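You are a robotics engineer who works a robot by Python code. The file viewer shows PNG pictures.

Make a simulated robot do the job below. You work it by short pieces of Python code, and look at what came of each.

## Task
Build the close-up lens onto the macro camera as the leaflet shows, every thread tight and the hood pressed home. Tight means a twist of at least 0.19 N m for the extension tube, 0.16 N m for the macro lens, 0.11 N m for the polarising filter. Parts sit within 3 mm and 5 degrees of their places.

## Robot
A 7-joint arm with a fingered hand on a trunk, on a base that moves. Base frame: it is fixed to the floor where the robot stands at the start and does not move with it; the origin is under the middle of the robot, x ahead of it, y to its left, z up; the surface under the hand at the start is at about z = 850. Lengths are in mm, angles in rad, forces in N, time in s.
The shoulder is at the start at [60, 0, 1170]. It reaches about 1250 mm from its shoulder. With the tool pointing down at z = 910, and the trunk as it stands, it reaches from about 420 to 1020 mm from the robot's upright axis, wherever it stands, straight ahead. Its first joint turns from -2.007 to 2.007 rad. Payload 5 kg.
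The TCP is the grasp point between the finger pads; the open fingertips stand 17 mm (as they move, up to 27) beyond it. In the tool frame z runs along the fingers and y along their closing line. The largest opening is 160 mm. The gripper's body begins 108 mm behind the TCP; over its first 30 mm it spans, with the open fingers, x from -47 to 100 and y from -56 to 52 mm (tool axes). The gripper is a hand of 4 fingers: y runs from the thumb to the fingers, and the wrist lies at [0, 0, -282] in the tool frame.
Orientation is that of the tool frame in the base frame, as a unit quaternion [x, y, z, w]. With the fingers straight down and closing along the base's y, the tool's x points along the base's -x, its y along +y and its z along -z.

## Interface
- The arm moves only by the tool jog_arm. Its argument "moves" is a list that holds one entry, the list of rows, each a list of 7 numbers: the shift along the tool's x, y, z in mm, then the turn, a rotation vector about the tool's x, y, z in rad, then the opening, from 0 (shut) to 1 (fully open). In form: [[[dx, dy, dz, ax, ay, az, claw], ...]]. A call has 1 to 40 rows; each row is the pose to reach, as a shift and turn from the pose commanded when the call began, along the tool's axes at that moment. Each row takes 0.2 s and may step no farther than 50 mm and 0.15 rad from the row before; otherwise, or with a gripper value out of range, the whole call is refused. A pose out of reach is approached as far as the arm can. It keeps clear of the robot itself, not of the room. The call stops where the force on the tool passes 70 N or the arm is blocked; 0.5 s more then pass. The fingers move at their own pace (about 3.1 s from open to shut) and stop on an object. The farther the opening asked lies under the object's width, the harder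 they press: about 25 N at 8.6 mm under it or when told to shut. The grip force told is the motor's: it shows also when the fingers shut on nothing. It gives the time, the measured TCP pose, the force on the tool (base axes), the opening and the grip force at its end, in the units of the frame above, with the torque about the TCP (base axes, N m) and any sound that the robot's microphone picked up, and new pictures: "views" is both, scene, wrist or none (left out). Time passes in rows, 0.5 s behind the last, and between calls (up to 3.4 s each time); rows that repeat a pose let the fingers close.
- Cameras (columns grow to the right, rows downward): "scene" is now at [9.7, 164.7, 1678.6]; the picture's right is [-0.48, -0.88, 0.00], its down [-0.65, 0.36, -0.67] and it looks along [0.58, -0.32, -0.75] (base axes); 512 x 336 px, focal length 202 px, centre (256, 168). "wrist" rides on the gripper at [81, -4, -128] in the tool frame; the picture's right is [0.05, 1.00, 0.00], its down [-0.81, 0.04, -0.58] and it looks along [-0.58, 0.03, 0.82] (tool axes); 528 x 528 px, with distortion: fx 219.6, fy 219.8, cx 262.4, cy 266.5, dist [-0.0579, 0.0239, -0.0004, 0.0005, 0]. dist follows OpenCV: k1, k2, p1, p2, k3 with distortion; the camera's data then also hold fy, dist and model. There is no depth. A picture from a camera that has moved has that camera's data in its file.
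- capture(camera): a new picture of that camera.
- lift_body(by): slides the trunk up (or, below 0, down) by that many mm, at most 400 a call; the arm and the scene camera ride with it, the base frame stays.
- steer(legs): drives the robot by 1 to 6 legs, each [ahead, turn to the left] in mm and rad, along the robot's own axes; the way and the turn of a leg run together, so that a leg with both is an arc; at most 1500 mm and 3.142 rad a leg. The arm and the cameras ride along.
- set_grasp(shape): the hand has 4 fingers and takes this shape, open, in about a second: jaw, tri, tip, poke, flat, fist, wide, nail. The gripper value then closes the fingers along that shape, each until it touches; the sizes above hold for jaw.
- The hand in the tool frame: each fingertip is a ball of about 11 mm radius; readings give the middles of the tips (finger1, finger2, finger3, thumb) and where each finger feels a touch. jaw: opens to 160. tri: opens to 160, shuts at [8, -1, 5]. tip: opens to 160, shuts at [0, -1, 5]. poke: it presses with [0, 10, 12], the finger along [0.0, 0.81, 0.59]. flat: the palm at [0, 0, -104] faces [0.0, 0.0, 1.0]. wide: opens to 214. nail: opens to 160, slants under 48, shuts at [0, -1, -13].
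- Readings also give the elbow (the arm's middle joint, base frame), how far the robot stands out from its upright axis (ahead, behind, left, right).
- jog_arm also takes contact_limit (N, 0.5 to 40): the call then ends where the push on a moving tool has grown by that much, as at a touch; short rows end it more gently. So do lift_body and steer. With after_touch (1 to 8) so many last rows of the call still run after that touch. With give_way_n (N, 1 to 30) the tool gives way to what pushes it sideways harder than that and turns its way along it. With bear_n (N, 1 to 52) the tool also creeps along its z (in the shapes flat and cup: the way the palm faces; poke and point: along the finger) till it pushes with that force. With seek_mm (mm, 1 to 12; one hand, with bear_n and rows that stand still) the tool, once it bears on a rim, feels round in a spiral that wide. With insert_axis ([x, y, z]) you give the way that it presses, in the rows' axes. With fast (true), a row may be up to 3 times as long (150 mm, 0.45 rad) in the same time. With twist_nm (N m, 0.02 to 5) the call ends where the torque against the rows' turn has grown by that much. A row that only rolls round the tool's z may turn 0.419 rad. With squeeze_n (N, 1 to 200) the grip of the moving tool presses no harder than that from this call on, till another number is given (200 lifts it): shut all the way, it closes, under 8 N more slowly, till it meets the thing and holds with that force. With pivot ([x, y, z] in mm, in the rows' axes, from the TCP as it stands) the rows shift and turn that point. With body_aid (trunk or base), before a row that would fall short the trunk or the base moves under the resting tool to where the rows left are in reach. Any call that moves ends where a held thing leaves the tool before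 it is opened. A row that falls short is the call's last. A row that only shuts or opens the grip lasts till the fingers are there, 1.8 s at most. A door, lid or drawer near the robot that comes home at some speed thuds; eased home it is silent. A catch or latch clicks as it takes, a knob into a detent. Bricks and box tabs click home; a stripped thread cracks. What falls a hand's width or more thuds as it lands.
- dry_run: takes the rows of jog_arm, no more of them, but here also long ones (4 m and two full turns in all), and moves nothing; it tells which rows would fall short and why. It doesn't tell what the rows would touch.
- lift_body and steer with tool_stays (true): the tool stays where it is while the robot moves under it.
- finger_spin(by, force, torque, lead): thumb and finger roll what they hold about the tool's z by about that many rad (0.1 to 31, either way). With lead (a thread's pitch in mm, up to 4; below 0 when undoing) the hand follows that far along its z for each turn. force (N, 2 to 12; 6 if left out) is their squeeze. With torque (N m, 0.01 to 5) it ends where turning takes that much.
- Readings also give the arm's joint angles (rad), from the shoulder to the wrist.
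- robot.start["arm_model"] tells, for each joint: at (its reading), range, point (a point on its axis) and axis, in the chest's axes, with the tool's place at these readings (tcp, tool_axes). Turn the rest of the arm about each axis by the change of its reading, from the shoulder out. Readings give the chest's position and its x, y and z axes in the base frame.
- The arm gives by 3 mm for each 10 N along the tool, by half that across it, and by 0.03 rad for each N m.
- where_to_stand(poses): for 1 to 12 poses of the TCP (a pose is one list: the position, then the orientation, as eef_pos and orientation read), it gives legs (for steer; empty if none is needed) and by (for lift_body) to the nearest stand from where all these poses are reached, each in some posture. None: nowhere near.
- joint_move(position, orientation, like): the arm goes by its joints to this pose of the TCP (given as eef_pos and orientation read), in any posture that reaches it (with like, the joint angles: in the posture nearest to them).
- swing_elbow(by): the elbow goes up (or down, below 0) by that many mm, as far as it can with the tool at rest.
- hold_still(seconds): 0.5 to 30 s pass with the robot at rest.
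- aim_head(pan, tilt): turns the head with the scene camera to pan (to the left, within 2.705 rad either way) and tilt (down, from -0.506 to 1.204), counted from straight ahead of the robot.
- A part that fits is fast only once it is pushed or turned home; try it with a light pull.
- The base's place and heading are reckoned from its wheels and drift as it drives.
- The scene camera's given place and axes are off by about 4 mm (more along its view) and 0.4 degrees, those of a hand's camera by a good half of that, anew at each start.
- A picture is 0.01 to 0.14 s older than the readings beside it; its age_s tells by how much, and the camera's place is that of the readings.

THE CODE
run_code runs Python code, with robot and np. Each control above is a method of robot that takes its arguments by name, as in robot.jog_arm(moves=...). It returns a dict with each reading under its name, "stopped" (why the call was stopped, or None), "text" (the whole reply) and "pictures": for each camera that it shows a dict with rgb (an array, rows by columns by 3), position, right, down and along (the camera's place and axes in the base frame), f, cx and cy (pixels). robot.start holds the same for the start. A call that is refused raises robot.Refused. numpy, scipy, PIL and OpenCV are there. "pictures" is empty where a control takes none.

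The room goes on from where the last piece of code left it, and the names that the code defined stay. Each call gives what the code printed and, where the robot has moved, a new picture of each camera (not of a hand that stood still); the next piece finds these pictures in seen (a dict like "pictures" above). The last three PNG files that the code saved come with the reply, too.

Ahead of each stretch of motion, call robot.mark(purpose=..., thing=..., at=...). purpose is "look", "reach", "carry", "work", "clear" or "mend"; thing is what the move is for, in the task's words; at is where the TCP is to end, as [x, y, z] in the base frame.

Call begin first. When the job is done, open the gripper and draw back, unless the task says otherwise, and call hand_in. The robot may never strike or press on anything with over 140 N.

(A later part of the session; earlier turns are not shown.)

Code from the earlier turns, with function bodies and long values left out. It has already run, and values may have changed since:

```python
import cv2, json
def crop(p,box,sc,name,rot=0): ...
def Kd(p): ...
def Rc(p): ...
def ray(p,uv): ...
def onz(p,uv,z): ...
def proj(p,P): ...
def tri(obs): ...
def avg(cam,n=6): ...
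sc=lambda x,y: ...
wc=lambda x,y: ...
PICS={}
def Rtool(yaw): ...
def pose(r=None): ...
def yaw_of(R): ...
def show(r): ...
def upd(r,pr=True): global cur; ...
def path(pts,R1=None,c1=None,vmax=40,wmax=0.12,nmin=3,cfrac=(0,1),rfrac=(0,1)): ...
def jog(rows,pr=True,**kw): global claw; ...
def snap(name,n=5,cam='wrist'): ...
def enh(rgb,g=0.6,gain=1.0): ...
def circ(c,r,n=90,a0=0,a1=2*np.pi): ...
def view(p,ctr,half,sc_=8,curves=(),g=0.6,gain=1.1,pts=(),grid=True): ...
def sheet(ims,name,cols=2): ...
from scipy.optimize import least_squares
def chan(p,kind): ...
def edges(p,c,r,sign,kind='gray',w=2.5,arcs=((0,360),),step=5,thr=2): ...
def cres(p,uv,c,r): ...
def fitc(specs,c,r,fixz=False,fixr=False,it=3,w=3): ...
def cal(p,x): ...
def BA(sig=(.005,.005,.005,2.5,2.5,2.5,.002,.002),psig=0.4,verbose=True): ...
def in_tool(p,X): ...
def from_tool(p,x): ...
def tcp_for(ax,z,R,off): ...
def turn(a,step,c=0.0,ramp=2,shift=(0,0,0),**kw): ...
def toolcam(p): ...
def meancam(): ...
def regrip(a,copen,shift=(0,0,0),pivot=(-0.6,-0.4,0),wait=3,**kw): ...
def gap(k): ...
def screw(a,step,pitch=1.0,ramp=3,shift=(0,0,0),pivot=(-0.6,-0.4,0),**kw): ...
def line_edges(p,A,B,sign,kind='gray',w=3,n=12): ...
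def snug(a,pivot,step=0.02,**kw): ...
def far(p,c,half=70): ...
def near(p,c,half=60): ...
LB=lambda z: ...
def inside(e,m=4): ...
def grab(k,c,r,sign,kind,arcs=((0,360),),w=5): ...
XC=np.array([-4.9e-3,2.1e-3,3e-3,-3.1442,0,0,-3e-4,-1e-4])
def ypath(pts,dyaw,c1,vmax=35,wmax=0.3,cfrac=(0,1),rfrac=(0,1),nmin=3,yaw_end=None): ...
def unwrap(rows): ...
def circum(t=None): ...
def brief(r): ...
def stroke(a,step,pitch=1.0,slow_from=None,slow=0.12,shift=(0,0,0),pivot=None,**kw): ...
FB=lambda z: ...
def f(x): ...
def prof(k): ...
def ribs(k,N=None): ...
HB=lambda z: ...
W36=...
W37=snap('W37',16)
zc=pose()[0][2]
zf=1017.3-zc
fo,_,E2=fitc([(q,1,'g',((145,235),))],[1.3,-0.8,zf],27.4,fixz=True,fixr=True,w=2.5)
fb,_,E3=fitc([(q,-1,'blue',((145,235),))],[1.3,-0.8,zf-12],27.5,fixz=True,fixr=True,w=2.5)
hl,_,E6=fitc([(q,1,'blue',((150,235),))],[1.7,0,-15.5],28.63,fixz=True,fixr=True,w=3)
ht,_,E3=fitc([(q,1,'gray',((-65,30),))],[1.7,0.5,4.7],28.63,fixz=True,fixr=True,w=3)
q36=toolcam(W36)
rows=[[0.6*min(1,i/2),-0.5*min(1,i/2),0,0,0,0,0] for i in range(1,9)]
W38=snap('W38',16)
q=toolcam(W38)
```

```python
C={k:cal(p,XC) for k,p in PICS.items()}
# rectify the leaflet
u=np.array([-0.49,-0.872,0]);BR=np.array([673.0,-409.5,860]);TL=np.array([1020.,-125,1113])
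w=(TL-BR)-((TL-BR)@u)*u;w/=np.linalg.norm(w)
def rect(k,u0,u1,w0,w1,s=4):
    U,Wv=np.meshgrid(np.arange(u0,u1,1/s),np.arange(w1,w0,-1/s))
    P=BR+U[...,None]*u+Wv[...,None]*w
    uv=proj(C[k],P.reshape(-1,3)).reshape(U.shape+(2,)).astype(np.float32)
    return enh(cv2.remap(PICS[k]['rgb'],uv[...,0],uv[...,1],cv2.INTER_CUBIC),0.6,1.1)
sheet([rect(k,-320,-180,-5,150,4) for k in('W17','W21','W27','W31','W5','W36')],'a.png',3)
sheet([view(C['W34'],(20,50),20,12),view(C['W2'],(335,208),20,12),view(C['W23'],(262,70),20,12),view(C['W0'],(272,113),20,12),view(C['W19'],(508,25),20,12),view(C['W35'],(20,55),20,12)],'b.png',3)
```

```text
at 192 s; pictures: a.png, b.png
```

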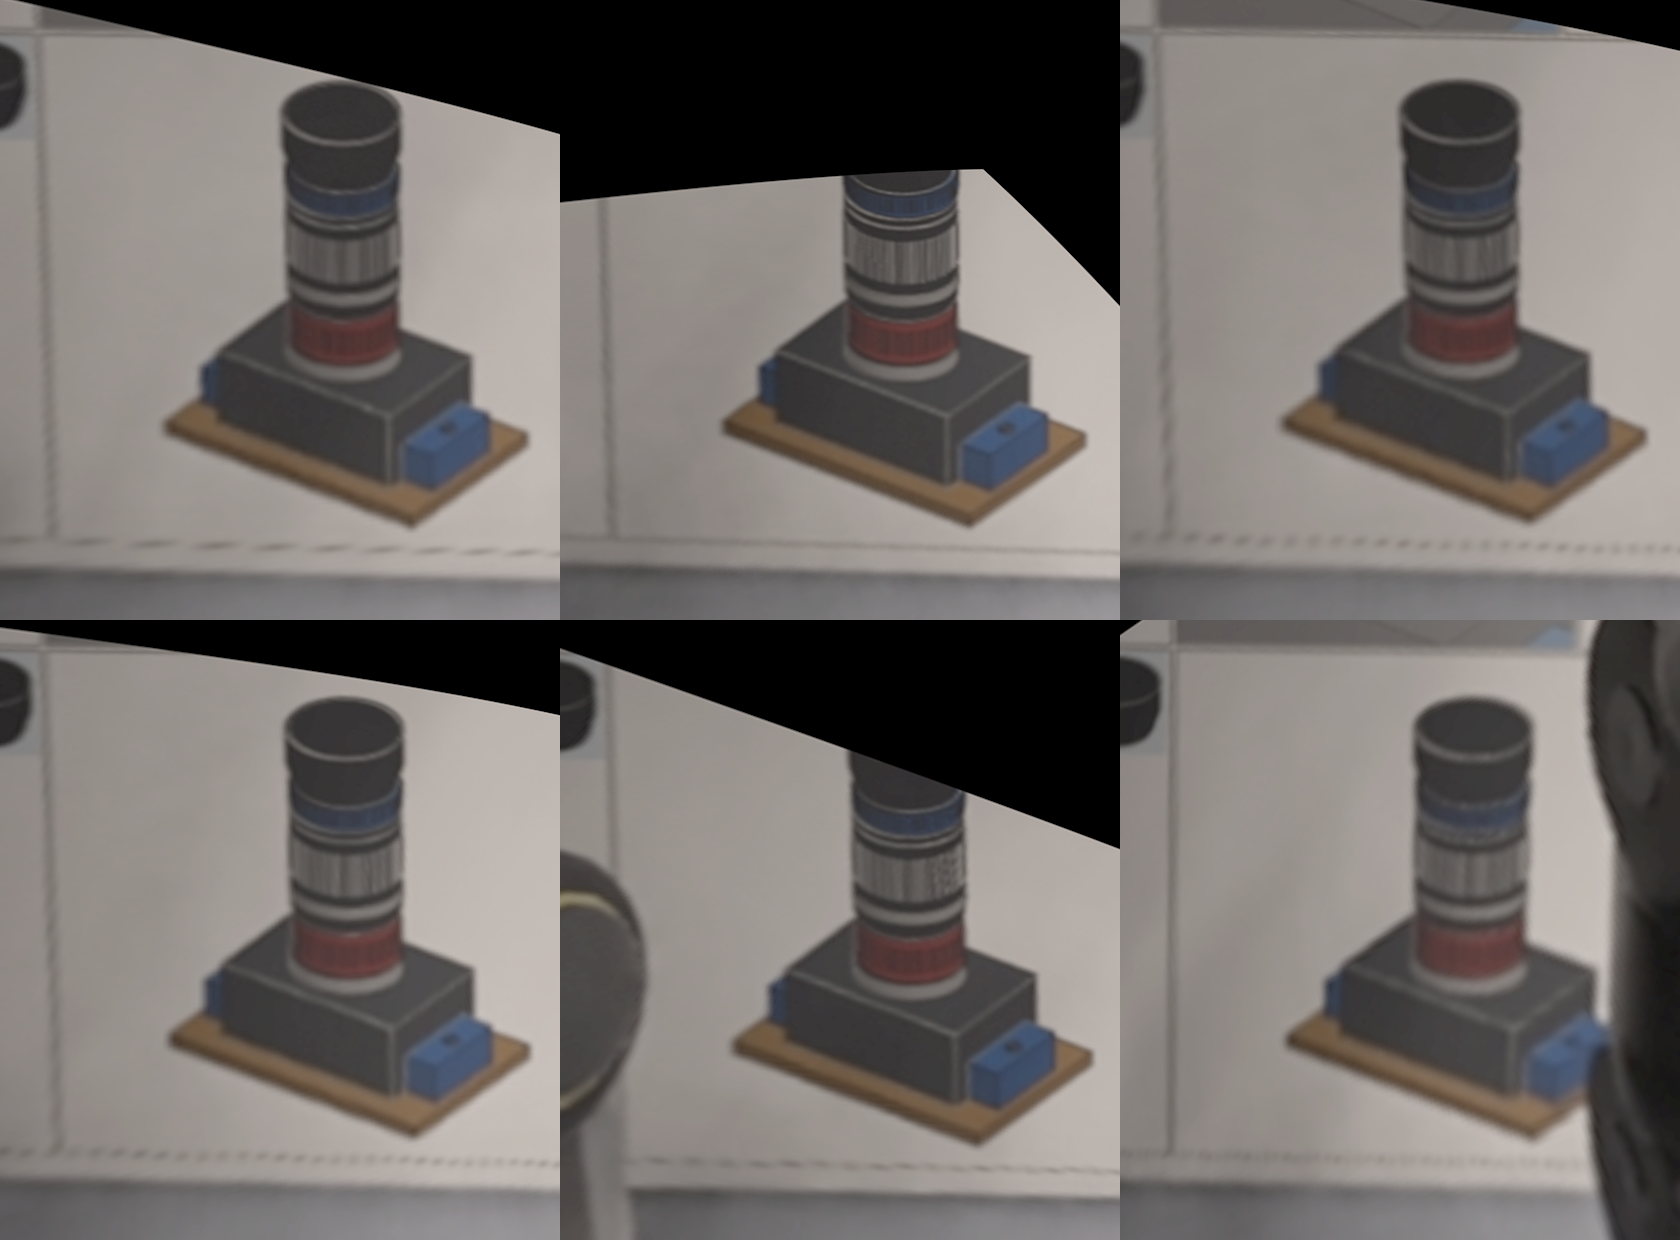

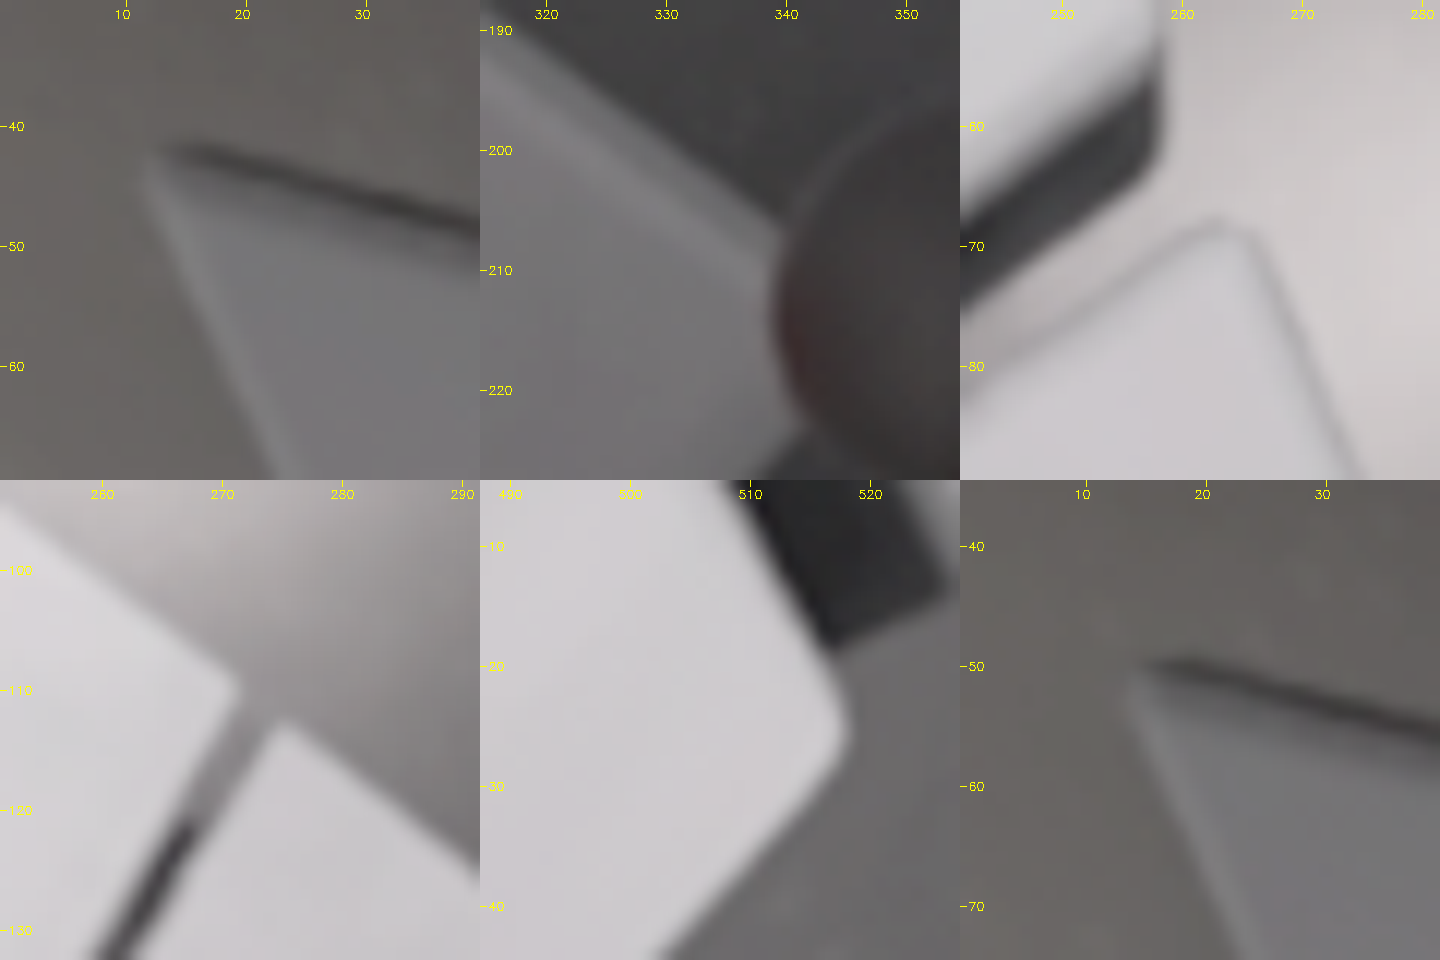

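```python
print('table corner',tri([(C['W23'],(264.0,66.6)),(C['W0'],(274.8,111.8)),(C['W19'],(519.3,26))]))
im=rect('W31',-260,-205,40,135,10);im2=rect('W27',-260,-205,40,135,10)
for a in(im,im2):
    for y in range(0,a.shape[0],50):cv2.putText(a,str(y),(2,y+4),0,0.4,(255,255,0));cv2.line(a,(30,y),(40,y),(255,255,0),1)
st5=rect('W36',-440,-300,-5,150,6)
sheet([im,im2,st5],'a.png',3) if 3*st5.shape[1]<2000 else (sheet([im,im2],'a.png',2),sheet([st5],'b.png',1))
# hood silhouettes on the table
for k in('W1','W2','W8','W13','W14'):
    p=C[k];c0=np.array([777.3,-66.5,893.])
    try:
        e=grab(k,c0,28.63,1,'gray',far(p,c0,70) if k!='W2' else ((-10,70),))[1]
        o=least_squares(lambda x:cres(p,e,np.r_[x,893],28.63),c0[:2]);cc=o.x
        d=np.linalg.norm(cc-p['position'][:2])
        e2=edges(p,np.r_[cc,858],23.5,1,'gray',w=4,arcs=near(p,cc,25),thr=1)
        res=[round(least_squares(lambda x:cres(p,e2,np.r_[cc,z],x[0]),[23]).x[0],1) for z in(853,857,861,865)]
        print('   d',round(d),'h',round(p['position'][2]-857),'r at z 853,857,861,865:',res,len(e2))
    except Exception as ex:print(k,'fail')
```

```text
table corner (array([ 464.17910262, -309.22671407,  855.15898908]), [array([ 2.5, -0.8]), array([1.1, 0. ]), array([ 2.1, -6.2])])
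W1 [777.  -65.7 893. ] 28 0.08
   d 218 h 284 r at z 853,857,861,865: [np.float64(19.0), np.float64(21.7), np.float64(24.4), np.float64(27.1)] 10
W2 [775.7 -64.4 893. ] 16 0.07
   d 168 h 190 r at z 853,857,861,865: [np.float64(18.6), np.float64(21.6), np.float64(24.6), np.float64(27.6)] 10
W8 [777.2 -67.7 893. ] 28 0.12
   d 138 h 212 r at z 853,857,861,865: [np.float64(20.5), np.float64(22.6), np.float64(24.7), np.float64(26.8)] 10
W13 [776.5 -67.4 893. ] 28 0.08
   d 141 h 209 r at z 853,857,861,865: [np.float64(19.8), np.float64(22.0), np.float64(24.2), np.float64(26.4)] 10
W14 [777.3 -65.8 893. ] 28 0.08
   d 148 h 209 r at z 853,857,861,865: [np.float64(19.9), np.float64(22.2), np.float64(24.5), np.float64(26.8)] 10
at 192 s; pictures: a.png, b.png
```

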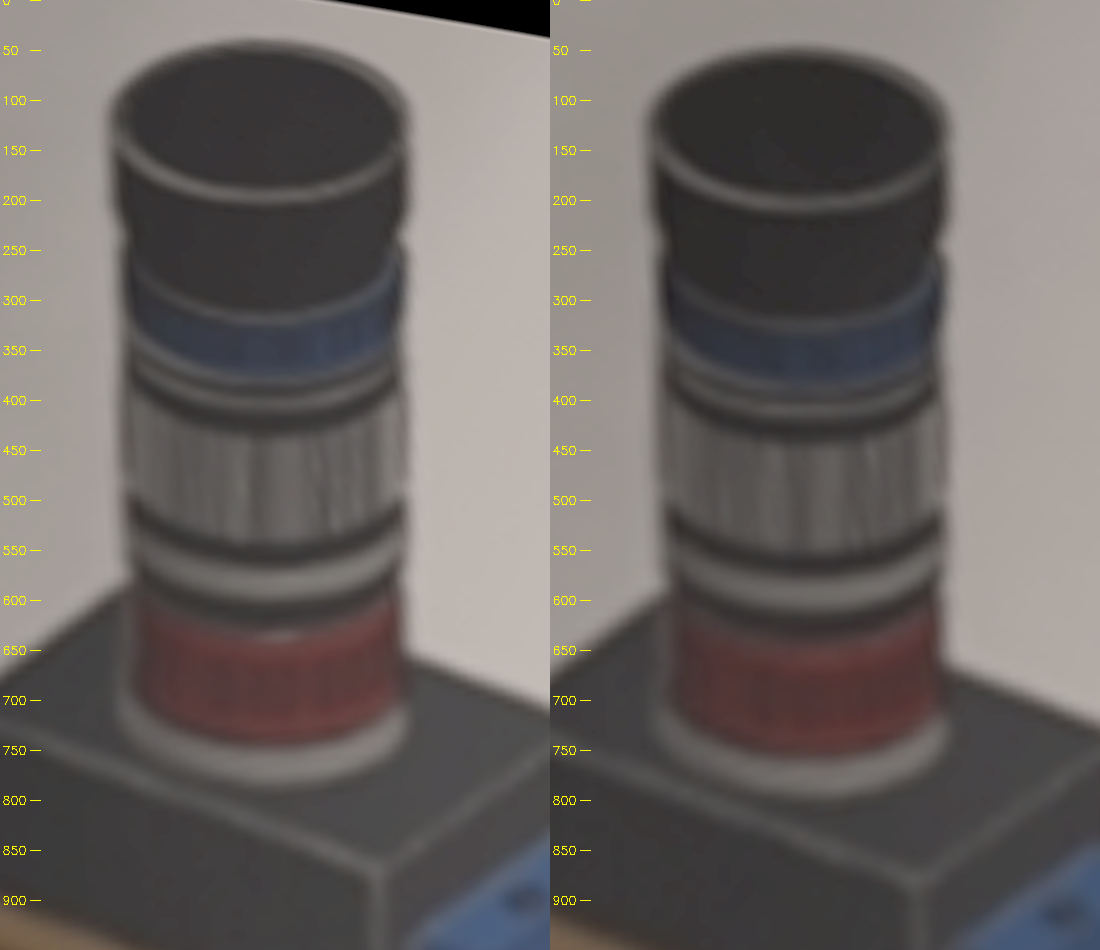

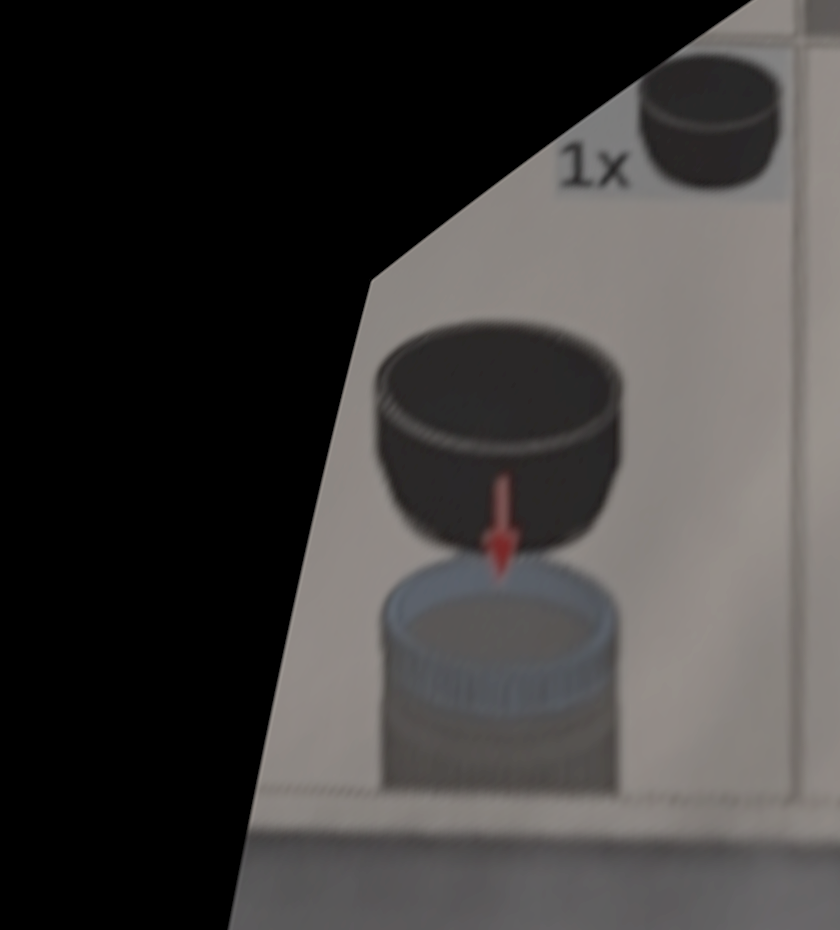

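```python
for k in('W36','W37','W38'):
    q=toolcam(PICS[k]);zc=PICS[k]['tcp'][2];zf=1017.3-zc;print(k)
    ht,_,_=fitc([(q,1,'gray',((-65,30),))],[2,0,4.7 if k!='W38' else 5.7],28.63,fixz=True,fixr=True,w=3)
    ht2,_,_=fitc([(q,-1,'gray',((150,215),)),(q,1,'gray',((-65,30),))],ht,28.63,fixr=True,w=2)
    if k=='W36':
        for z in(-27,-30,-33):
            hb,rhb,E5=fitc([(q,-1,'b',((-100,95),))],[1.5+(-30-z)*.6,0,z],22.2,fixz=True,w=3)
    else:
        fo,_,E2=fitc([(q,1,'g',((145,250),))],[0.5,-1,zf],27.4,fixz=True,fixr=True,w=2.5)
        hb,rhb,E5=fitc([(q,-1,'b',((-100,-50),(50,95)))],[1.5,0,-30],22.2,fixz=True,fixr=True,w=3)
q=toolcam(W38)
sheet([view(q,(262,230),50,9,[circ(hb,22.2),circ(fo,27.4),circ(fo,23.85)],g=0.4,gain=1.5),view(toolcam(W36),(262,230),50,9,g=0.4,gain=1.5)],'a.png',2)
```

```text
W36
c [ 1.88 -0.11  4.7 ] r 28.63 rms 0.06 [19]
c [1.18 0.08 5.55] r 28.63 rms 0.15 [11, 19]
c [  0.02  -0.43 -27.  ] r 21.98 rms 0.09 [33]
c [  1.51  -0.36 -30.  ] r 22.41 rms 0.09 [33]
c [  3.02  -0.3  -33.  ] r 22.83 rms 0.09 [33]
W37
c [ 2.05 -0.22  4.7 ] r 28.63 rms 0.08 [19]
c [ 0.93 -0.    5.98] r 28.63 rms 0.14 [11, 19]
c [  0.15  -0.87 -31.8 ] r 27.4 rms 0.24 [17]
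c [  1.08  -0.03 -30.  ] r 22.2 rms 0.48 [11]
W38
c [ 2.5  -0.18  5.7 ] r 28.63 rms 0.08 [19]
c [-0.03 -0.08  8.48] r 28.63 rms 0.14 [11, 19]
c [  0.78  -0.91 -29.7 ] r 27.4 rms 0.28 [17]
c [  2.41   0.16 -30.  ] r 22.2 rms 0.49 [9]
at 192 s; pictures: a.png
```

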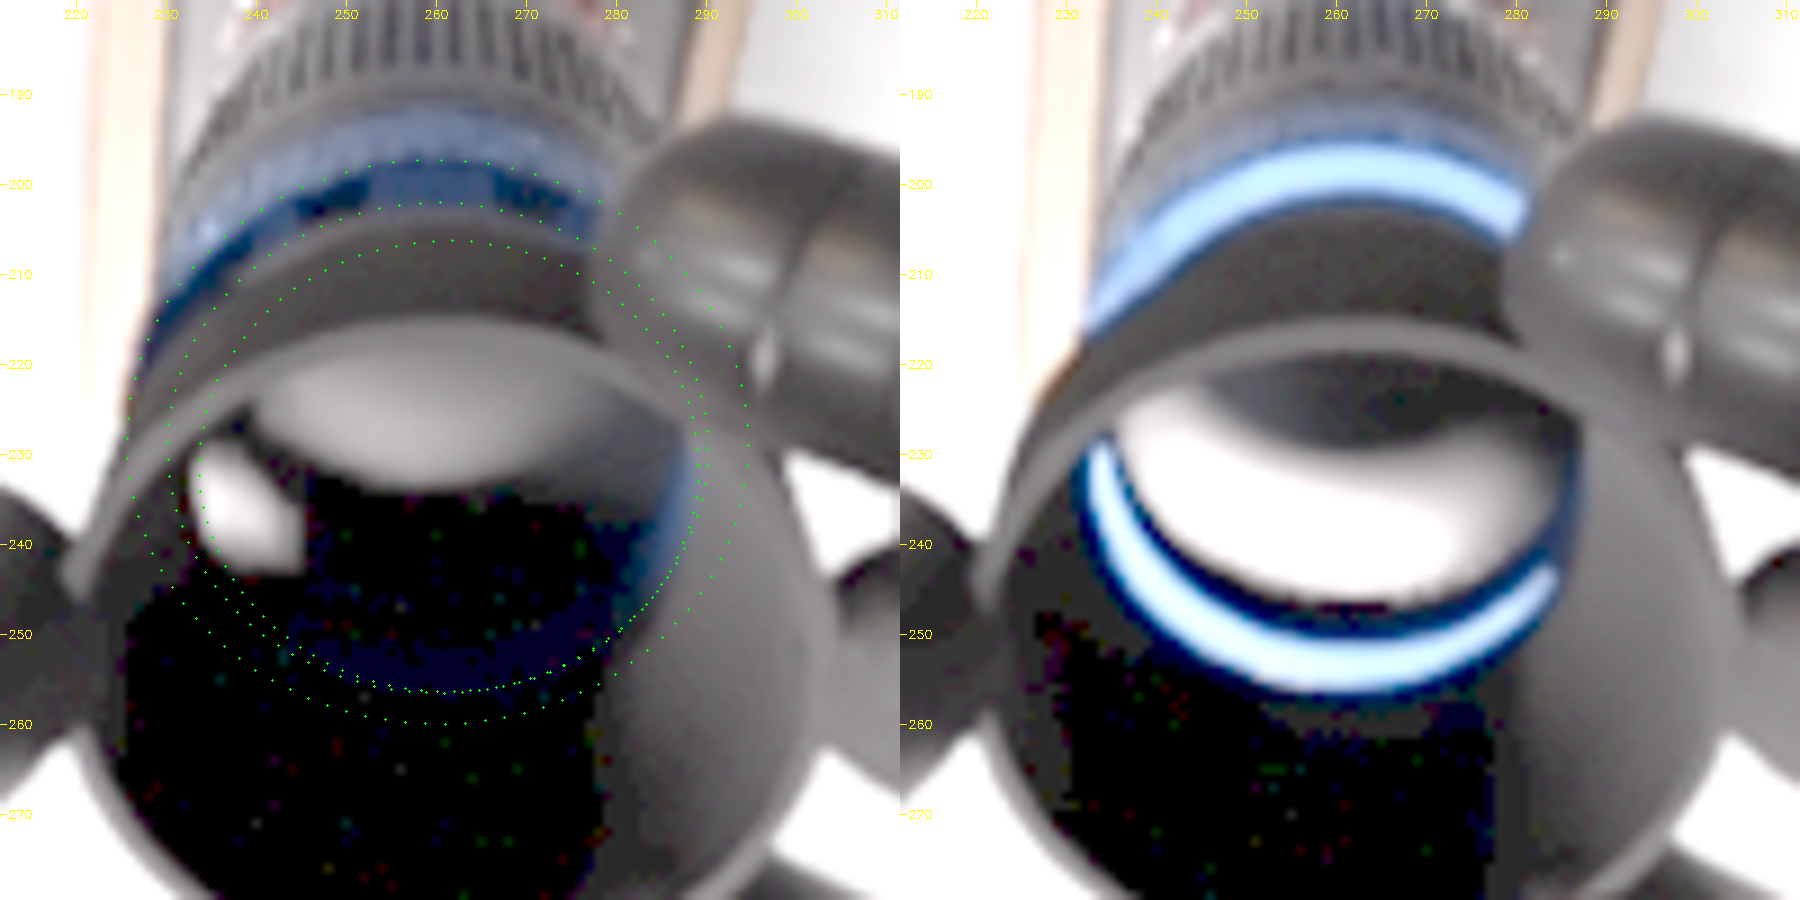

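```python
robot.mark(purpose='mend',thing='hood',at=[676.5,-168.0,1047.5])
rows=[[0,0,-2.5,0,0,0,0],[0.3,-0.2,-4.6,0,0,0,0],[1.2,-0.8,-4.8,0,0,0,0]]
jog(rows)
W39=snap('W39',16);q=toolcam(W39);zc=pose()[0][2];zf=1017.3-zc
ht2,_,_=fitc([(q,-1,'gray',((150,215),)),(q,1,'gray',((-65,30),))],[1,0,7],28.63,fixr=True,w=3)
fo,_,E2=fitc([(q,1,'g',((145,250),))],[1.5,0,zf],27.4,fixz=True,fixr=True,w=2.5)
hb,rhb,E5=fitc([(q,-1,'b',((-100,-50),(50,95)))],[1.5,0,-29],22.2,fixz=True,fixr=True,w=3)
sheet([view(q,(262,230),50,9,[circ(hb,22.2),circ(fo,27.4),circ(fo,23.85)],g=0.4,gain=1.5),view(q,(262,230),50,9,g=0.4,gain=1.5)],'a.png',2)
```

```text
t: 192.9
eef_pos: [676.2, -166.9, 1045.8]
orientation: [0.842, 0.539, -0.001, 0.003]
ft_force: [-0.7, -1.1, 1.0]
moment: [-0.02, 0.04, 0.0]
width: 42.7
gripper_force: 25.5
shape: jaw
fingertips: [[30.1, 17.8, 6.0], [-0.1, 37.1, 5.5], [-30.8, 22.9, 6.1], [-1.1, -39.2, 4.1]]
touch: [[23.2, 12.7, 5.9], [-0.4, 29.1, 6.3], [-24.4, 17.5, 6.8], [-1.7, -28.6, 4.1]]
joint angles: [0.166, 0.461, -0.124, 1.822, 0.068, 0.857, 0.11]
elbow: [316.3, -48.5, 1594.6]
joints allow a turn about the tool's z of: [3.665, -4.014]
trunk travel left (down, up): [-522.0, 468.0]
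robot x, y, heading: [-0.8, 3.2, 0.0]
stands out: [758.0, 310.0, 350.0, 350.0]
chest position: [0.1, -0.6, 1167.2]
chest axes: [[1.0, -0.0001, -0.0002], [0.0001, 1.0, 0.0], [0.0002, 0.0, 1.0]]
head pan, tilt: [-0.504, 0.841]
c [ 0.89 -0.14  6.49] r 28.63 rms 0.1 [11, 19]
c [  2.54   0.29 -28.5 ] r 27.4 rms 0.15 [16]
c [  0.52   0.18 -29.  ] r 22.2 rms 0.27 [6]
at 193 s; pictures: scene, wrist, a.png
```

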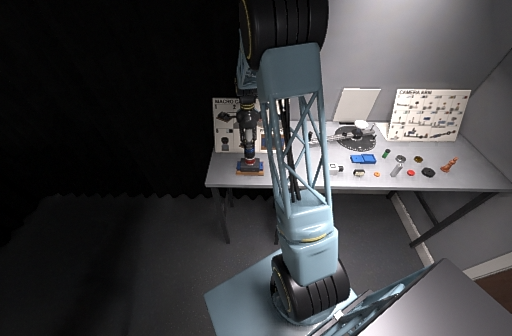

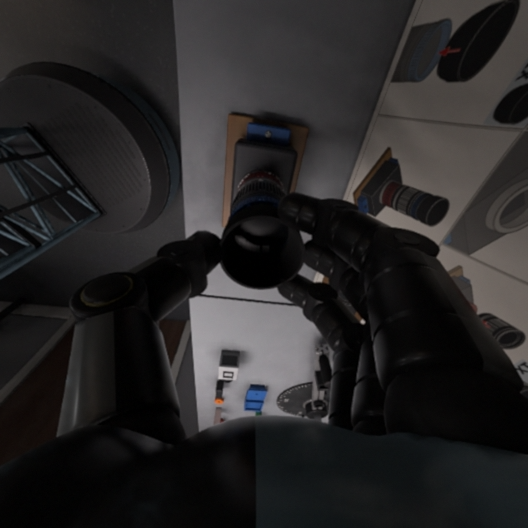

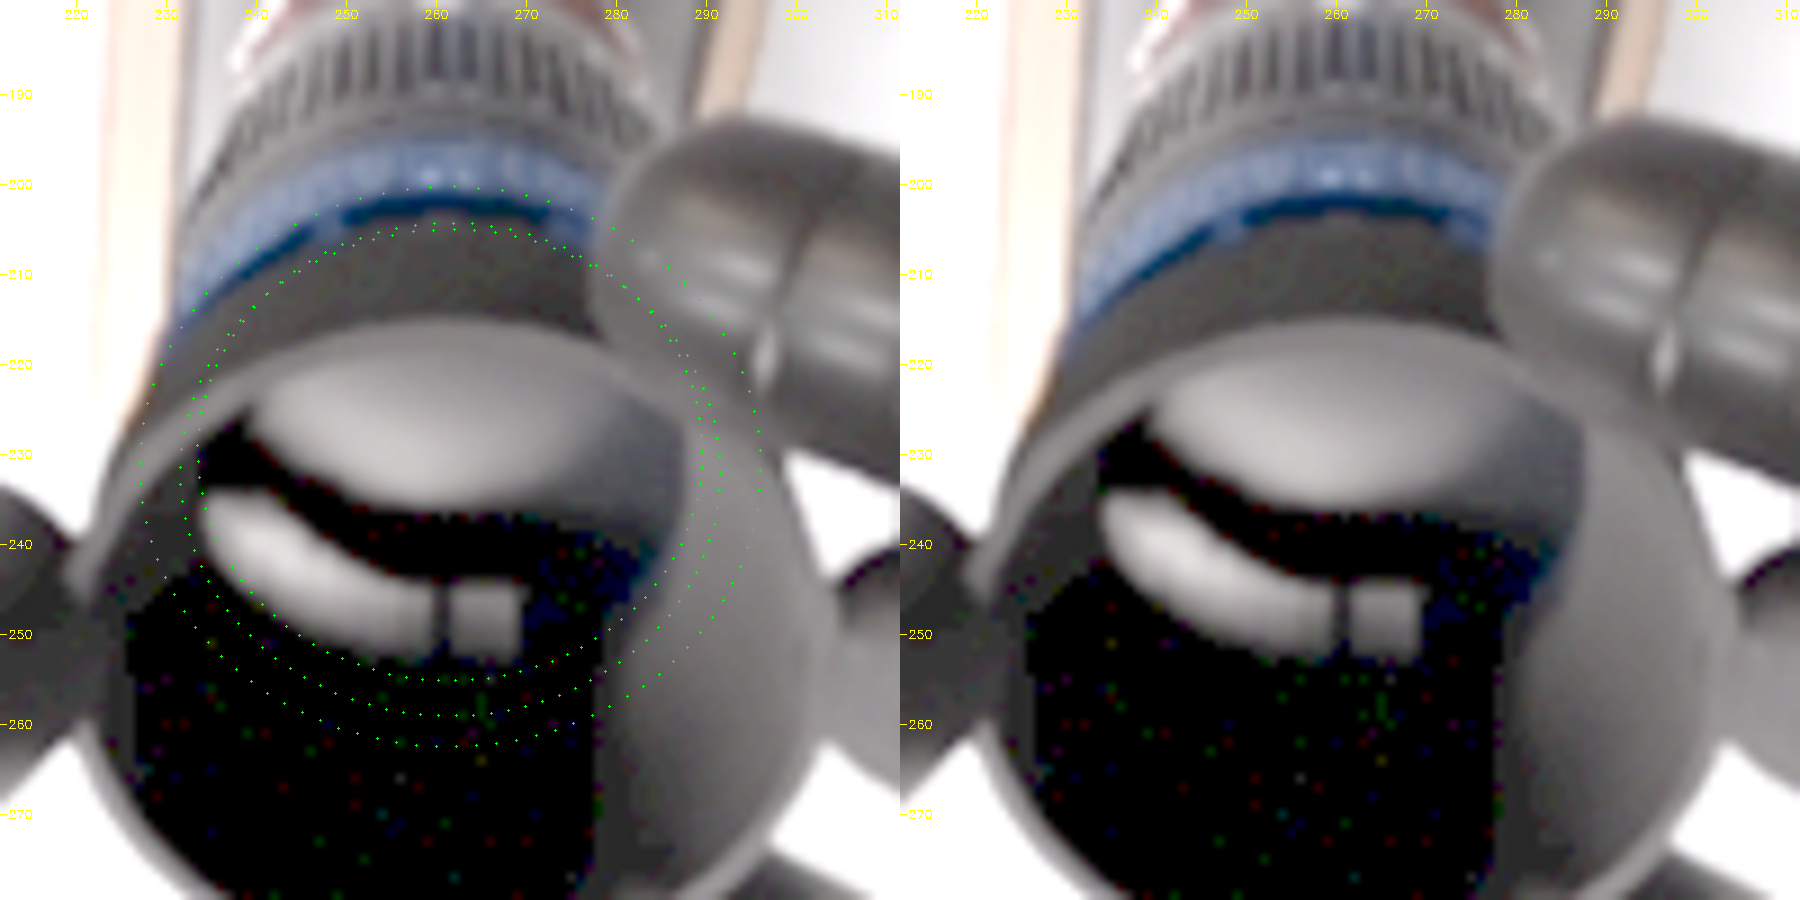

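```python
robot.mark(purpose='work',thing='hood',at=[676.2,-167.5,1040])
jog([[0,0,0,0,0,0,0]]*8,bear_n=18,seek_mm=2.5)
W40=snap('W40',16);q=toolcam(W40);zc=pose()[0][2];zf=1017.3-zc
ht2,_,_=fitc([(q,-1,'gray',((150,215),)),(q,1,'gray',((-65,30),))],[1,0,8],28.63,fixr=True,w=3)
sheet([view(toolcam(W39),(262,230),55,9,g=0.4,gain=1.5),view(q,(262,230),55,9,g=0.4,gain=1.5)],'a.png',2)
```

```text
t: 194.6
eef_pos: [675.0, -168.0, 1042.5]
orientation: [0.842, 0.539, 0.0, 0.003]
ft_force: [-3.1, 0.6, 2.7]
mean force: [-1.5, -0.89, 7.74]
moment: [-0.02, 0.04, 0.0]
width: 42.7
gripper_force: 24.9
shape: jaw
fingertips: [[29.9, 18.2, 5.4], [-0.1, 37.1, 5.5], [-30.8, 22.9, 6.1], [-0.3, -38.1, 3.2]]
touch: [[23.6, 13.5, 4.6], [0.5, 29.1, 6.1], [-24.6, 17.3, 6.2], [-2.5, -29.2, 3.5]]
joint angles: [0.169, 0.466, -0.122, 1.822, 0.07, 0.855, 0.106]
elbow: [316.7, -49.0, 1593.4]
joints allow a turn about the tool's z of: [3.665, -4.014]
the tool went since the first touch: [-0.2, -0.5, 0.0]
trunk travel left (down, up): [-523.0, 467.0]
robot x, y, heading: [-0.8, 3.2, 0.0]
stands out: [757.0, 310.0, 350.0, 350.0]
chest position: [-0.3, -0.5, 1167.2]
chest axes: [[1.0, 0.0001, 0.0002], [-0.0001, 1.0, -0.0001], [-0.0002, 0.0001, 1.0]]
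head pan, tilt: [-0.504, 0.841]
heard: snap
stopped in row 7: it sank and bears again, or is held from two sides; the commanded pose is now the measured one
c [ 0.95 -0.14  6.54] r 28.63 rms 0.08 [11, 19]
at 195 s; pictures: scene, wrist, a.png
```

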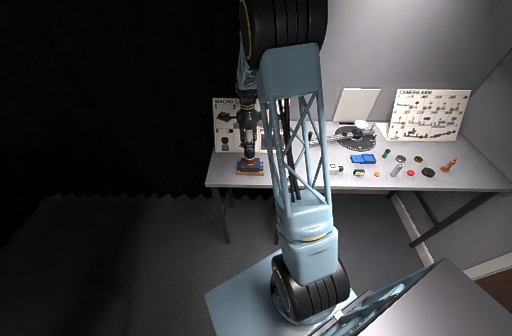

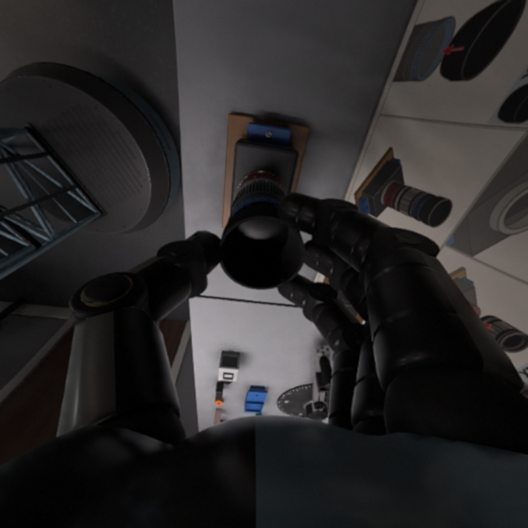

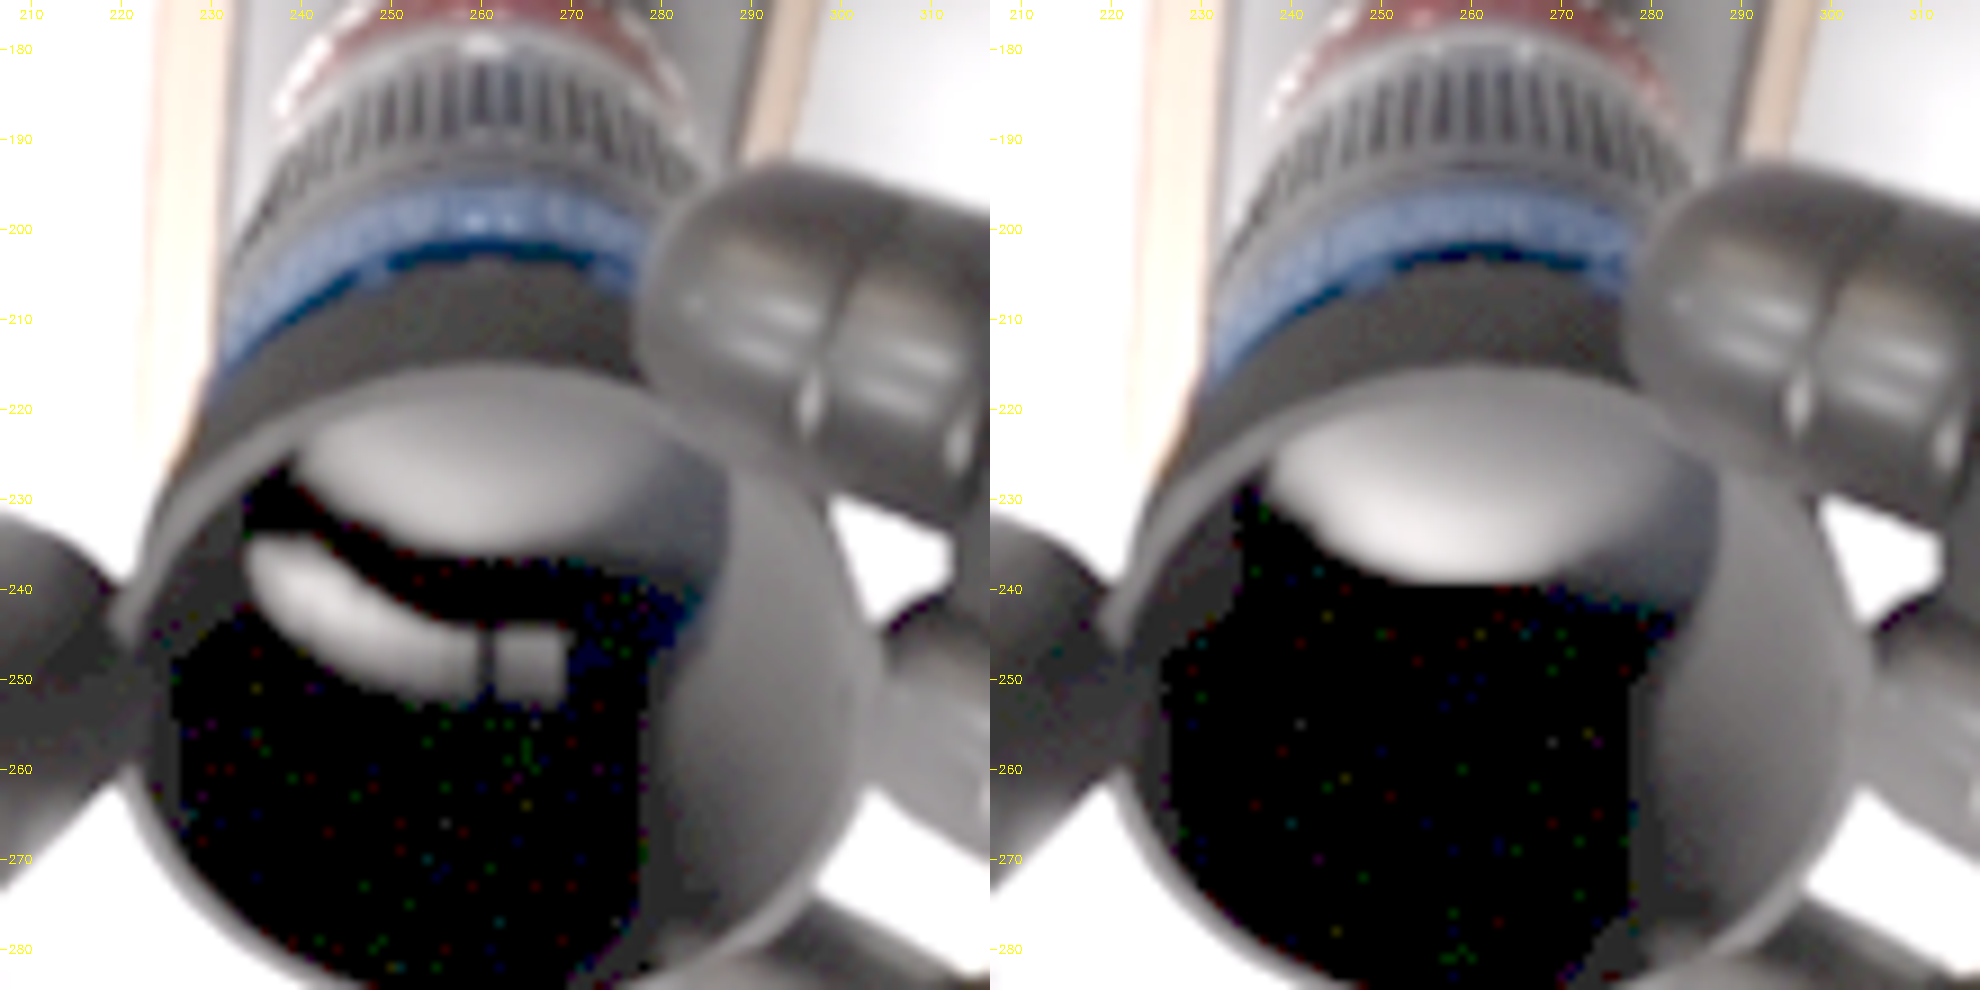

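```python
jog([[0,0,0,0,0,0,0]]*6,bear_n=18)
W41=snap('W41',16);q=toolcam(W41)
ht2,_,_=fitc([(q,-1,'gray',((150,215),)),(q,1,'gray',((-65,30),))],[1,0,8],28.63,fixr=True,w=3)
for k in('W37','W39','W40','W41'):
    q=toolcam(PICS[k]);zc=PICS[k]['tcp'][2]
    import io,contextlib
    with contextlib.redirect_stdout(io.StringIO()):
        ht,_,_=fitc([(q,1,'gray',((-65,30),))],[2,0,5.5],28.63,fixz=True,fixr=True,w=3)
        fb,_,_=fitc([(q,-1,'blue',((145,235),))],[1.3,0,1005.3-zc],27.5,fixz=True,fixr=True,w=3.5)
    print(k,zc,'hood top',ht.round(2),'filter foot',fb.round(2))
sheet([view(toolcam(W40),(262,230),55,9,g=0.4,gain=1.5),view(toolcam(W41),(262,230),55,9,g=0.4,gain=1.5)],'a.png',2)
```

```text
t: 195.9
eef_pos: [674.9, -167.0, 1041.8]
orientation: [0.842, 0.539, 0.0, 0.003]
ft_force: [-3.0, 0.4, 17.4]
mean force: [-2.84, 0.61, 14.76]
moment: [-0.05, 0.12, -0.01]
width: 42.6
gripper_force: 24.5
shape: jaw
fingertips: [[29.9, 18.2, 5.4], [-0.1, 37.1, 5.5], [-30.8, 22.9, 6.1], [-0.3, -38.1, 3.2]]
touch: [[24.3, 12.9, 5.2], [0.4, 28.6, 6.4], [-24.8, 17.1, 6.1], [-2.2, -29.5, 4.0]]
joint angles: [0.168, 0.468, -0.122, 1.824, 0.07, 0.85, 0.106]
elbow: [316.7, -49.0, 1593.4]
joints allow a turn about the tool's z of: [3.665, -4.014]
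trunk travel left (down, up): [-523.0, 467.0]
robot x, y, heading: [-0.8, 3.2, 0.0]
stands out: [757.0, 310.0, 350.0, 350.0]
chest position: [-1.2, -0.0, 1167.1]
chest axes: [[1.0, 0.0, 0.0008], [0.0, 1.0, -0.0003], [-0.0008, 0.0003, 1.0]]
head pan, tilt: [-0.504, 0.841]
c [ 0.99 -0.23  7.11] r 28.63 rms 0.2 [12, 19]
W37 1049.1 hood top [ 1.33 -0.17  5.5 ] filter foot [  0.27  -1.41 -43.8 ]
W39 1045.8 hood top [ 1.76 -0.25  5.5 ] filter foot [  2.54  -0.52 -40.5 ]
W40 1042.5 hood top [ 1.86 -0.26  5.5 ] filter foot [  1.83  -0.12 -37.2 ]
W41 1041.8 hood top [ 2.42 -0.37  5.5 ] filter foot [  1.91  -0.26 -36.5 ]
at 196 s; pictures: scene, wrist, a.png
```

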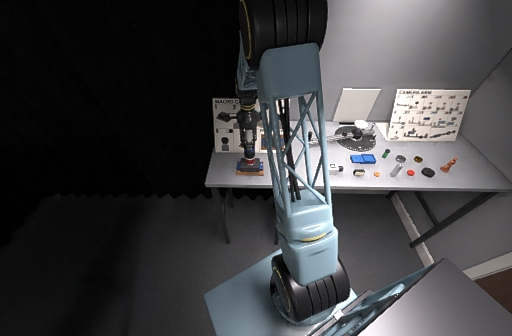

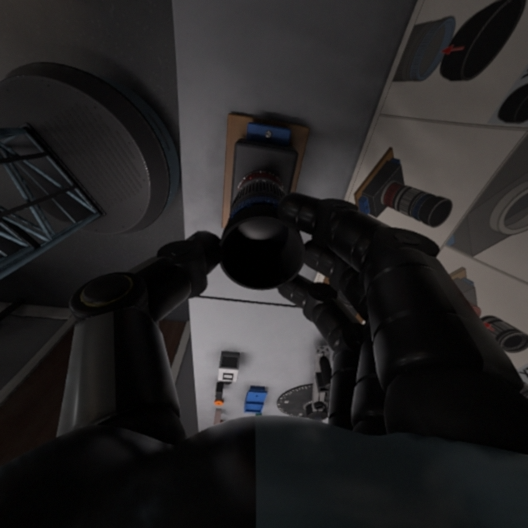

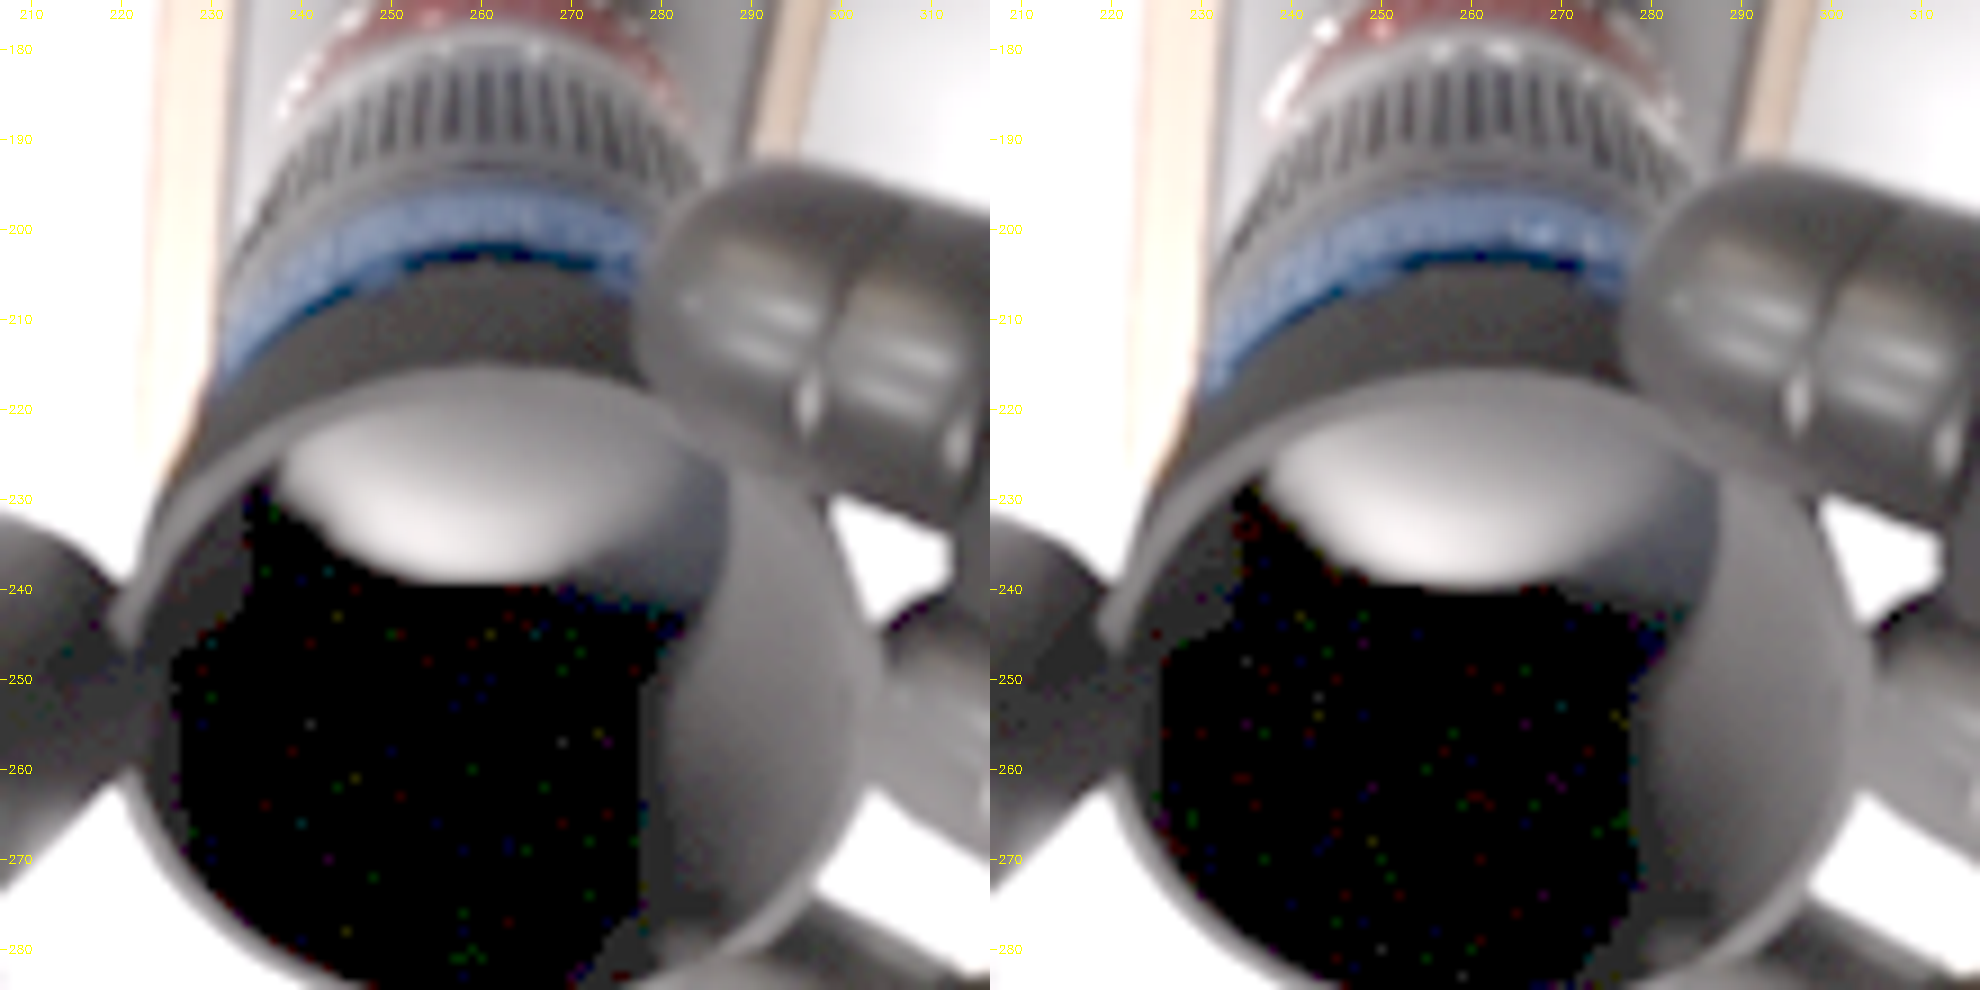

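```python
p0,R0=pose()
tgt=p0+np.array([15,105,95.])
claw=0.55
body=path([p0+[0,0,62],tgt],R0,0.9,vmax=24)
claw=0
for r_ in body: r_[2]-=5.0
rows=[[0,0,-2.8,0,0,0,0],[0,0,-5,0,0,0,0],[0,0,-5,0,0,0,0.55]]+body
A=np.array(rows);P=p0+R0.apply(A[:,:3]);print(np.c_[np.linalg.norm(P[:,:2]-p0[:2],axis=1),P[:,2]-5].round(0).tolist())
d=robot.dry_run(moves=[rows])['text'];print(d)
if d.startswith('every row'):
    robot.mark(purpose='clear',thing='hood',at=[float(x) for x in tgt])
    jog(rows)
    W42=snap('W42',16);C42=cal(W42,XC);S1=avg('scene',10)
    ctr=proj(C42,[675.3,-168.8,980])[0];print(ctr)
    sheet([view(C42,ctr,70,7,g=0.55,gain=1.2),view(S1,(250,155),35,14,g=0.7)],'a.png',2)
```

```text
[[0.0, 1040.0], [0.0, 1042.0], [0.0, 1042.0], [0.0, 1046.0], [0.0, 1056.0], [0.0, 1071.0], [5.0, 1090.0], [20.0, 1105.0], [39.0, 1115.0], [59.0, 1122.0], [78.0, 1128.0], [93.0, 1133.0], [102.0, 1136.0], [106.0, 1137.0]]
every row is in reach
fingertips at the last pose, as now bent (base frame): [[720.0, -43.0, 1131.0], [725.0, -78.0, 1130.0], [700.0, -100.0, 1130.0], [657.0, -47.0, 1131.0]]
t: 200.4
eef_pos: [691.8, -60.7, 1135.9]
orientation: [0.842, 0.54, 0.0, 0.002]
ft_force: [-0.1, 0.1, 0.6]
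moment: [0.01, 0.04, 0.01]
width: 136.7
gripper_force: 0.0
shape: jaw
fingertips: [[29.9, 82.3, 6.5], [0.1, 81.7, 6.0], [-29.8, 81.7, 6.6], [0.5, -82.1, 4.0]]
joint angles: [0.017, 0.363, -0.098, 1.754, 0.037, 1.023, 0.302]
elbow: [273.8, -9.5, 1620.6]
joints allow a turn about the tool's z of: [3.491, -4.189]
trunk travel left (down, up): [-523.0, 467.0]
robot x, y, heading: [-0.8, 3.2, 0.0]
stands out: [798.0, 310.0, 350.0, 350.0]
chest position: [-0.3, -0.1, 1167.0]
chest axes: [[1.0, 0.0, -0.0001], [0.0, 1.0, -0.0001], [0.0001, 0.0001, 1.0]]
head pan, tilt: [-0.504, 0.841]
[278.38339317 256.33300362]
at 200 s; pictures: scene, wrist, a.png
```

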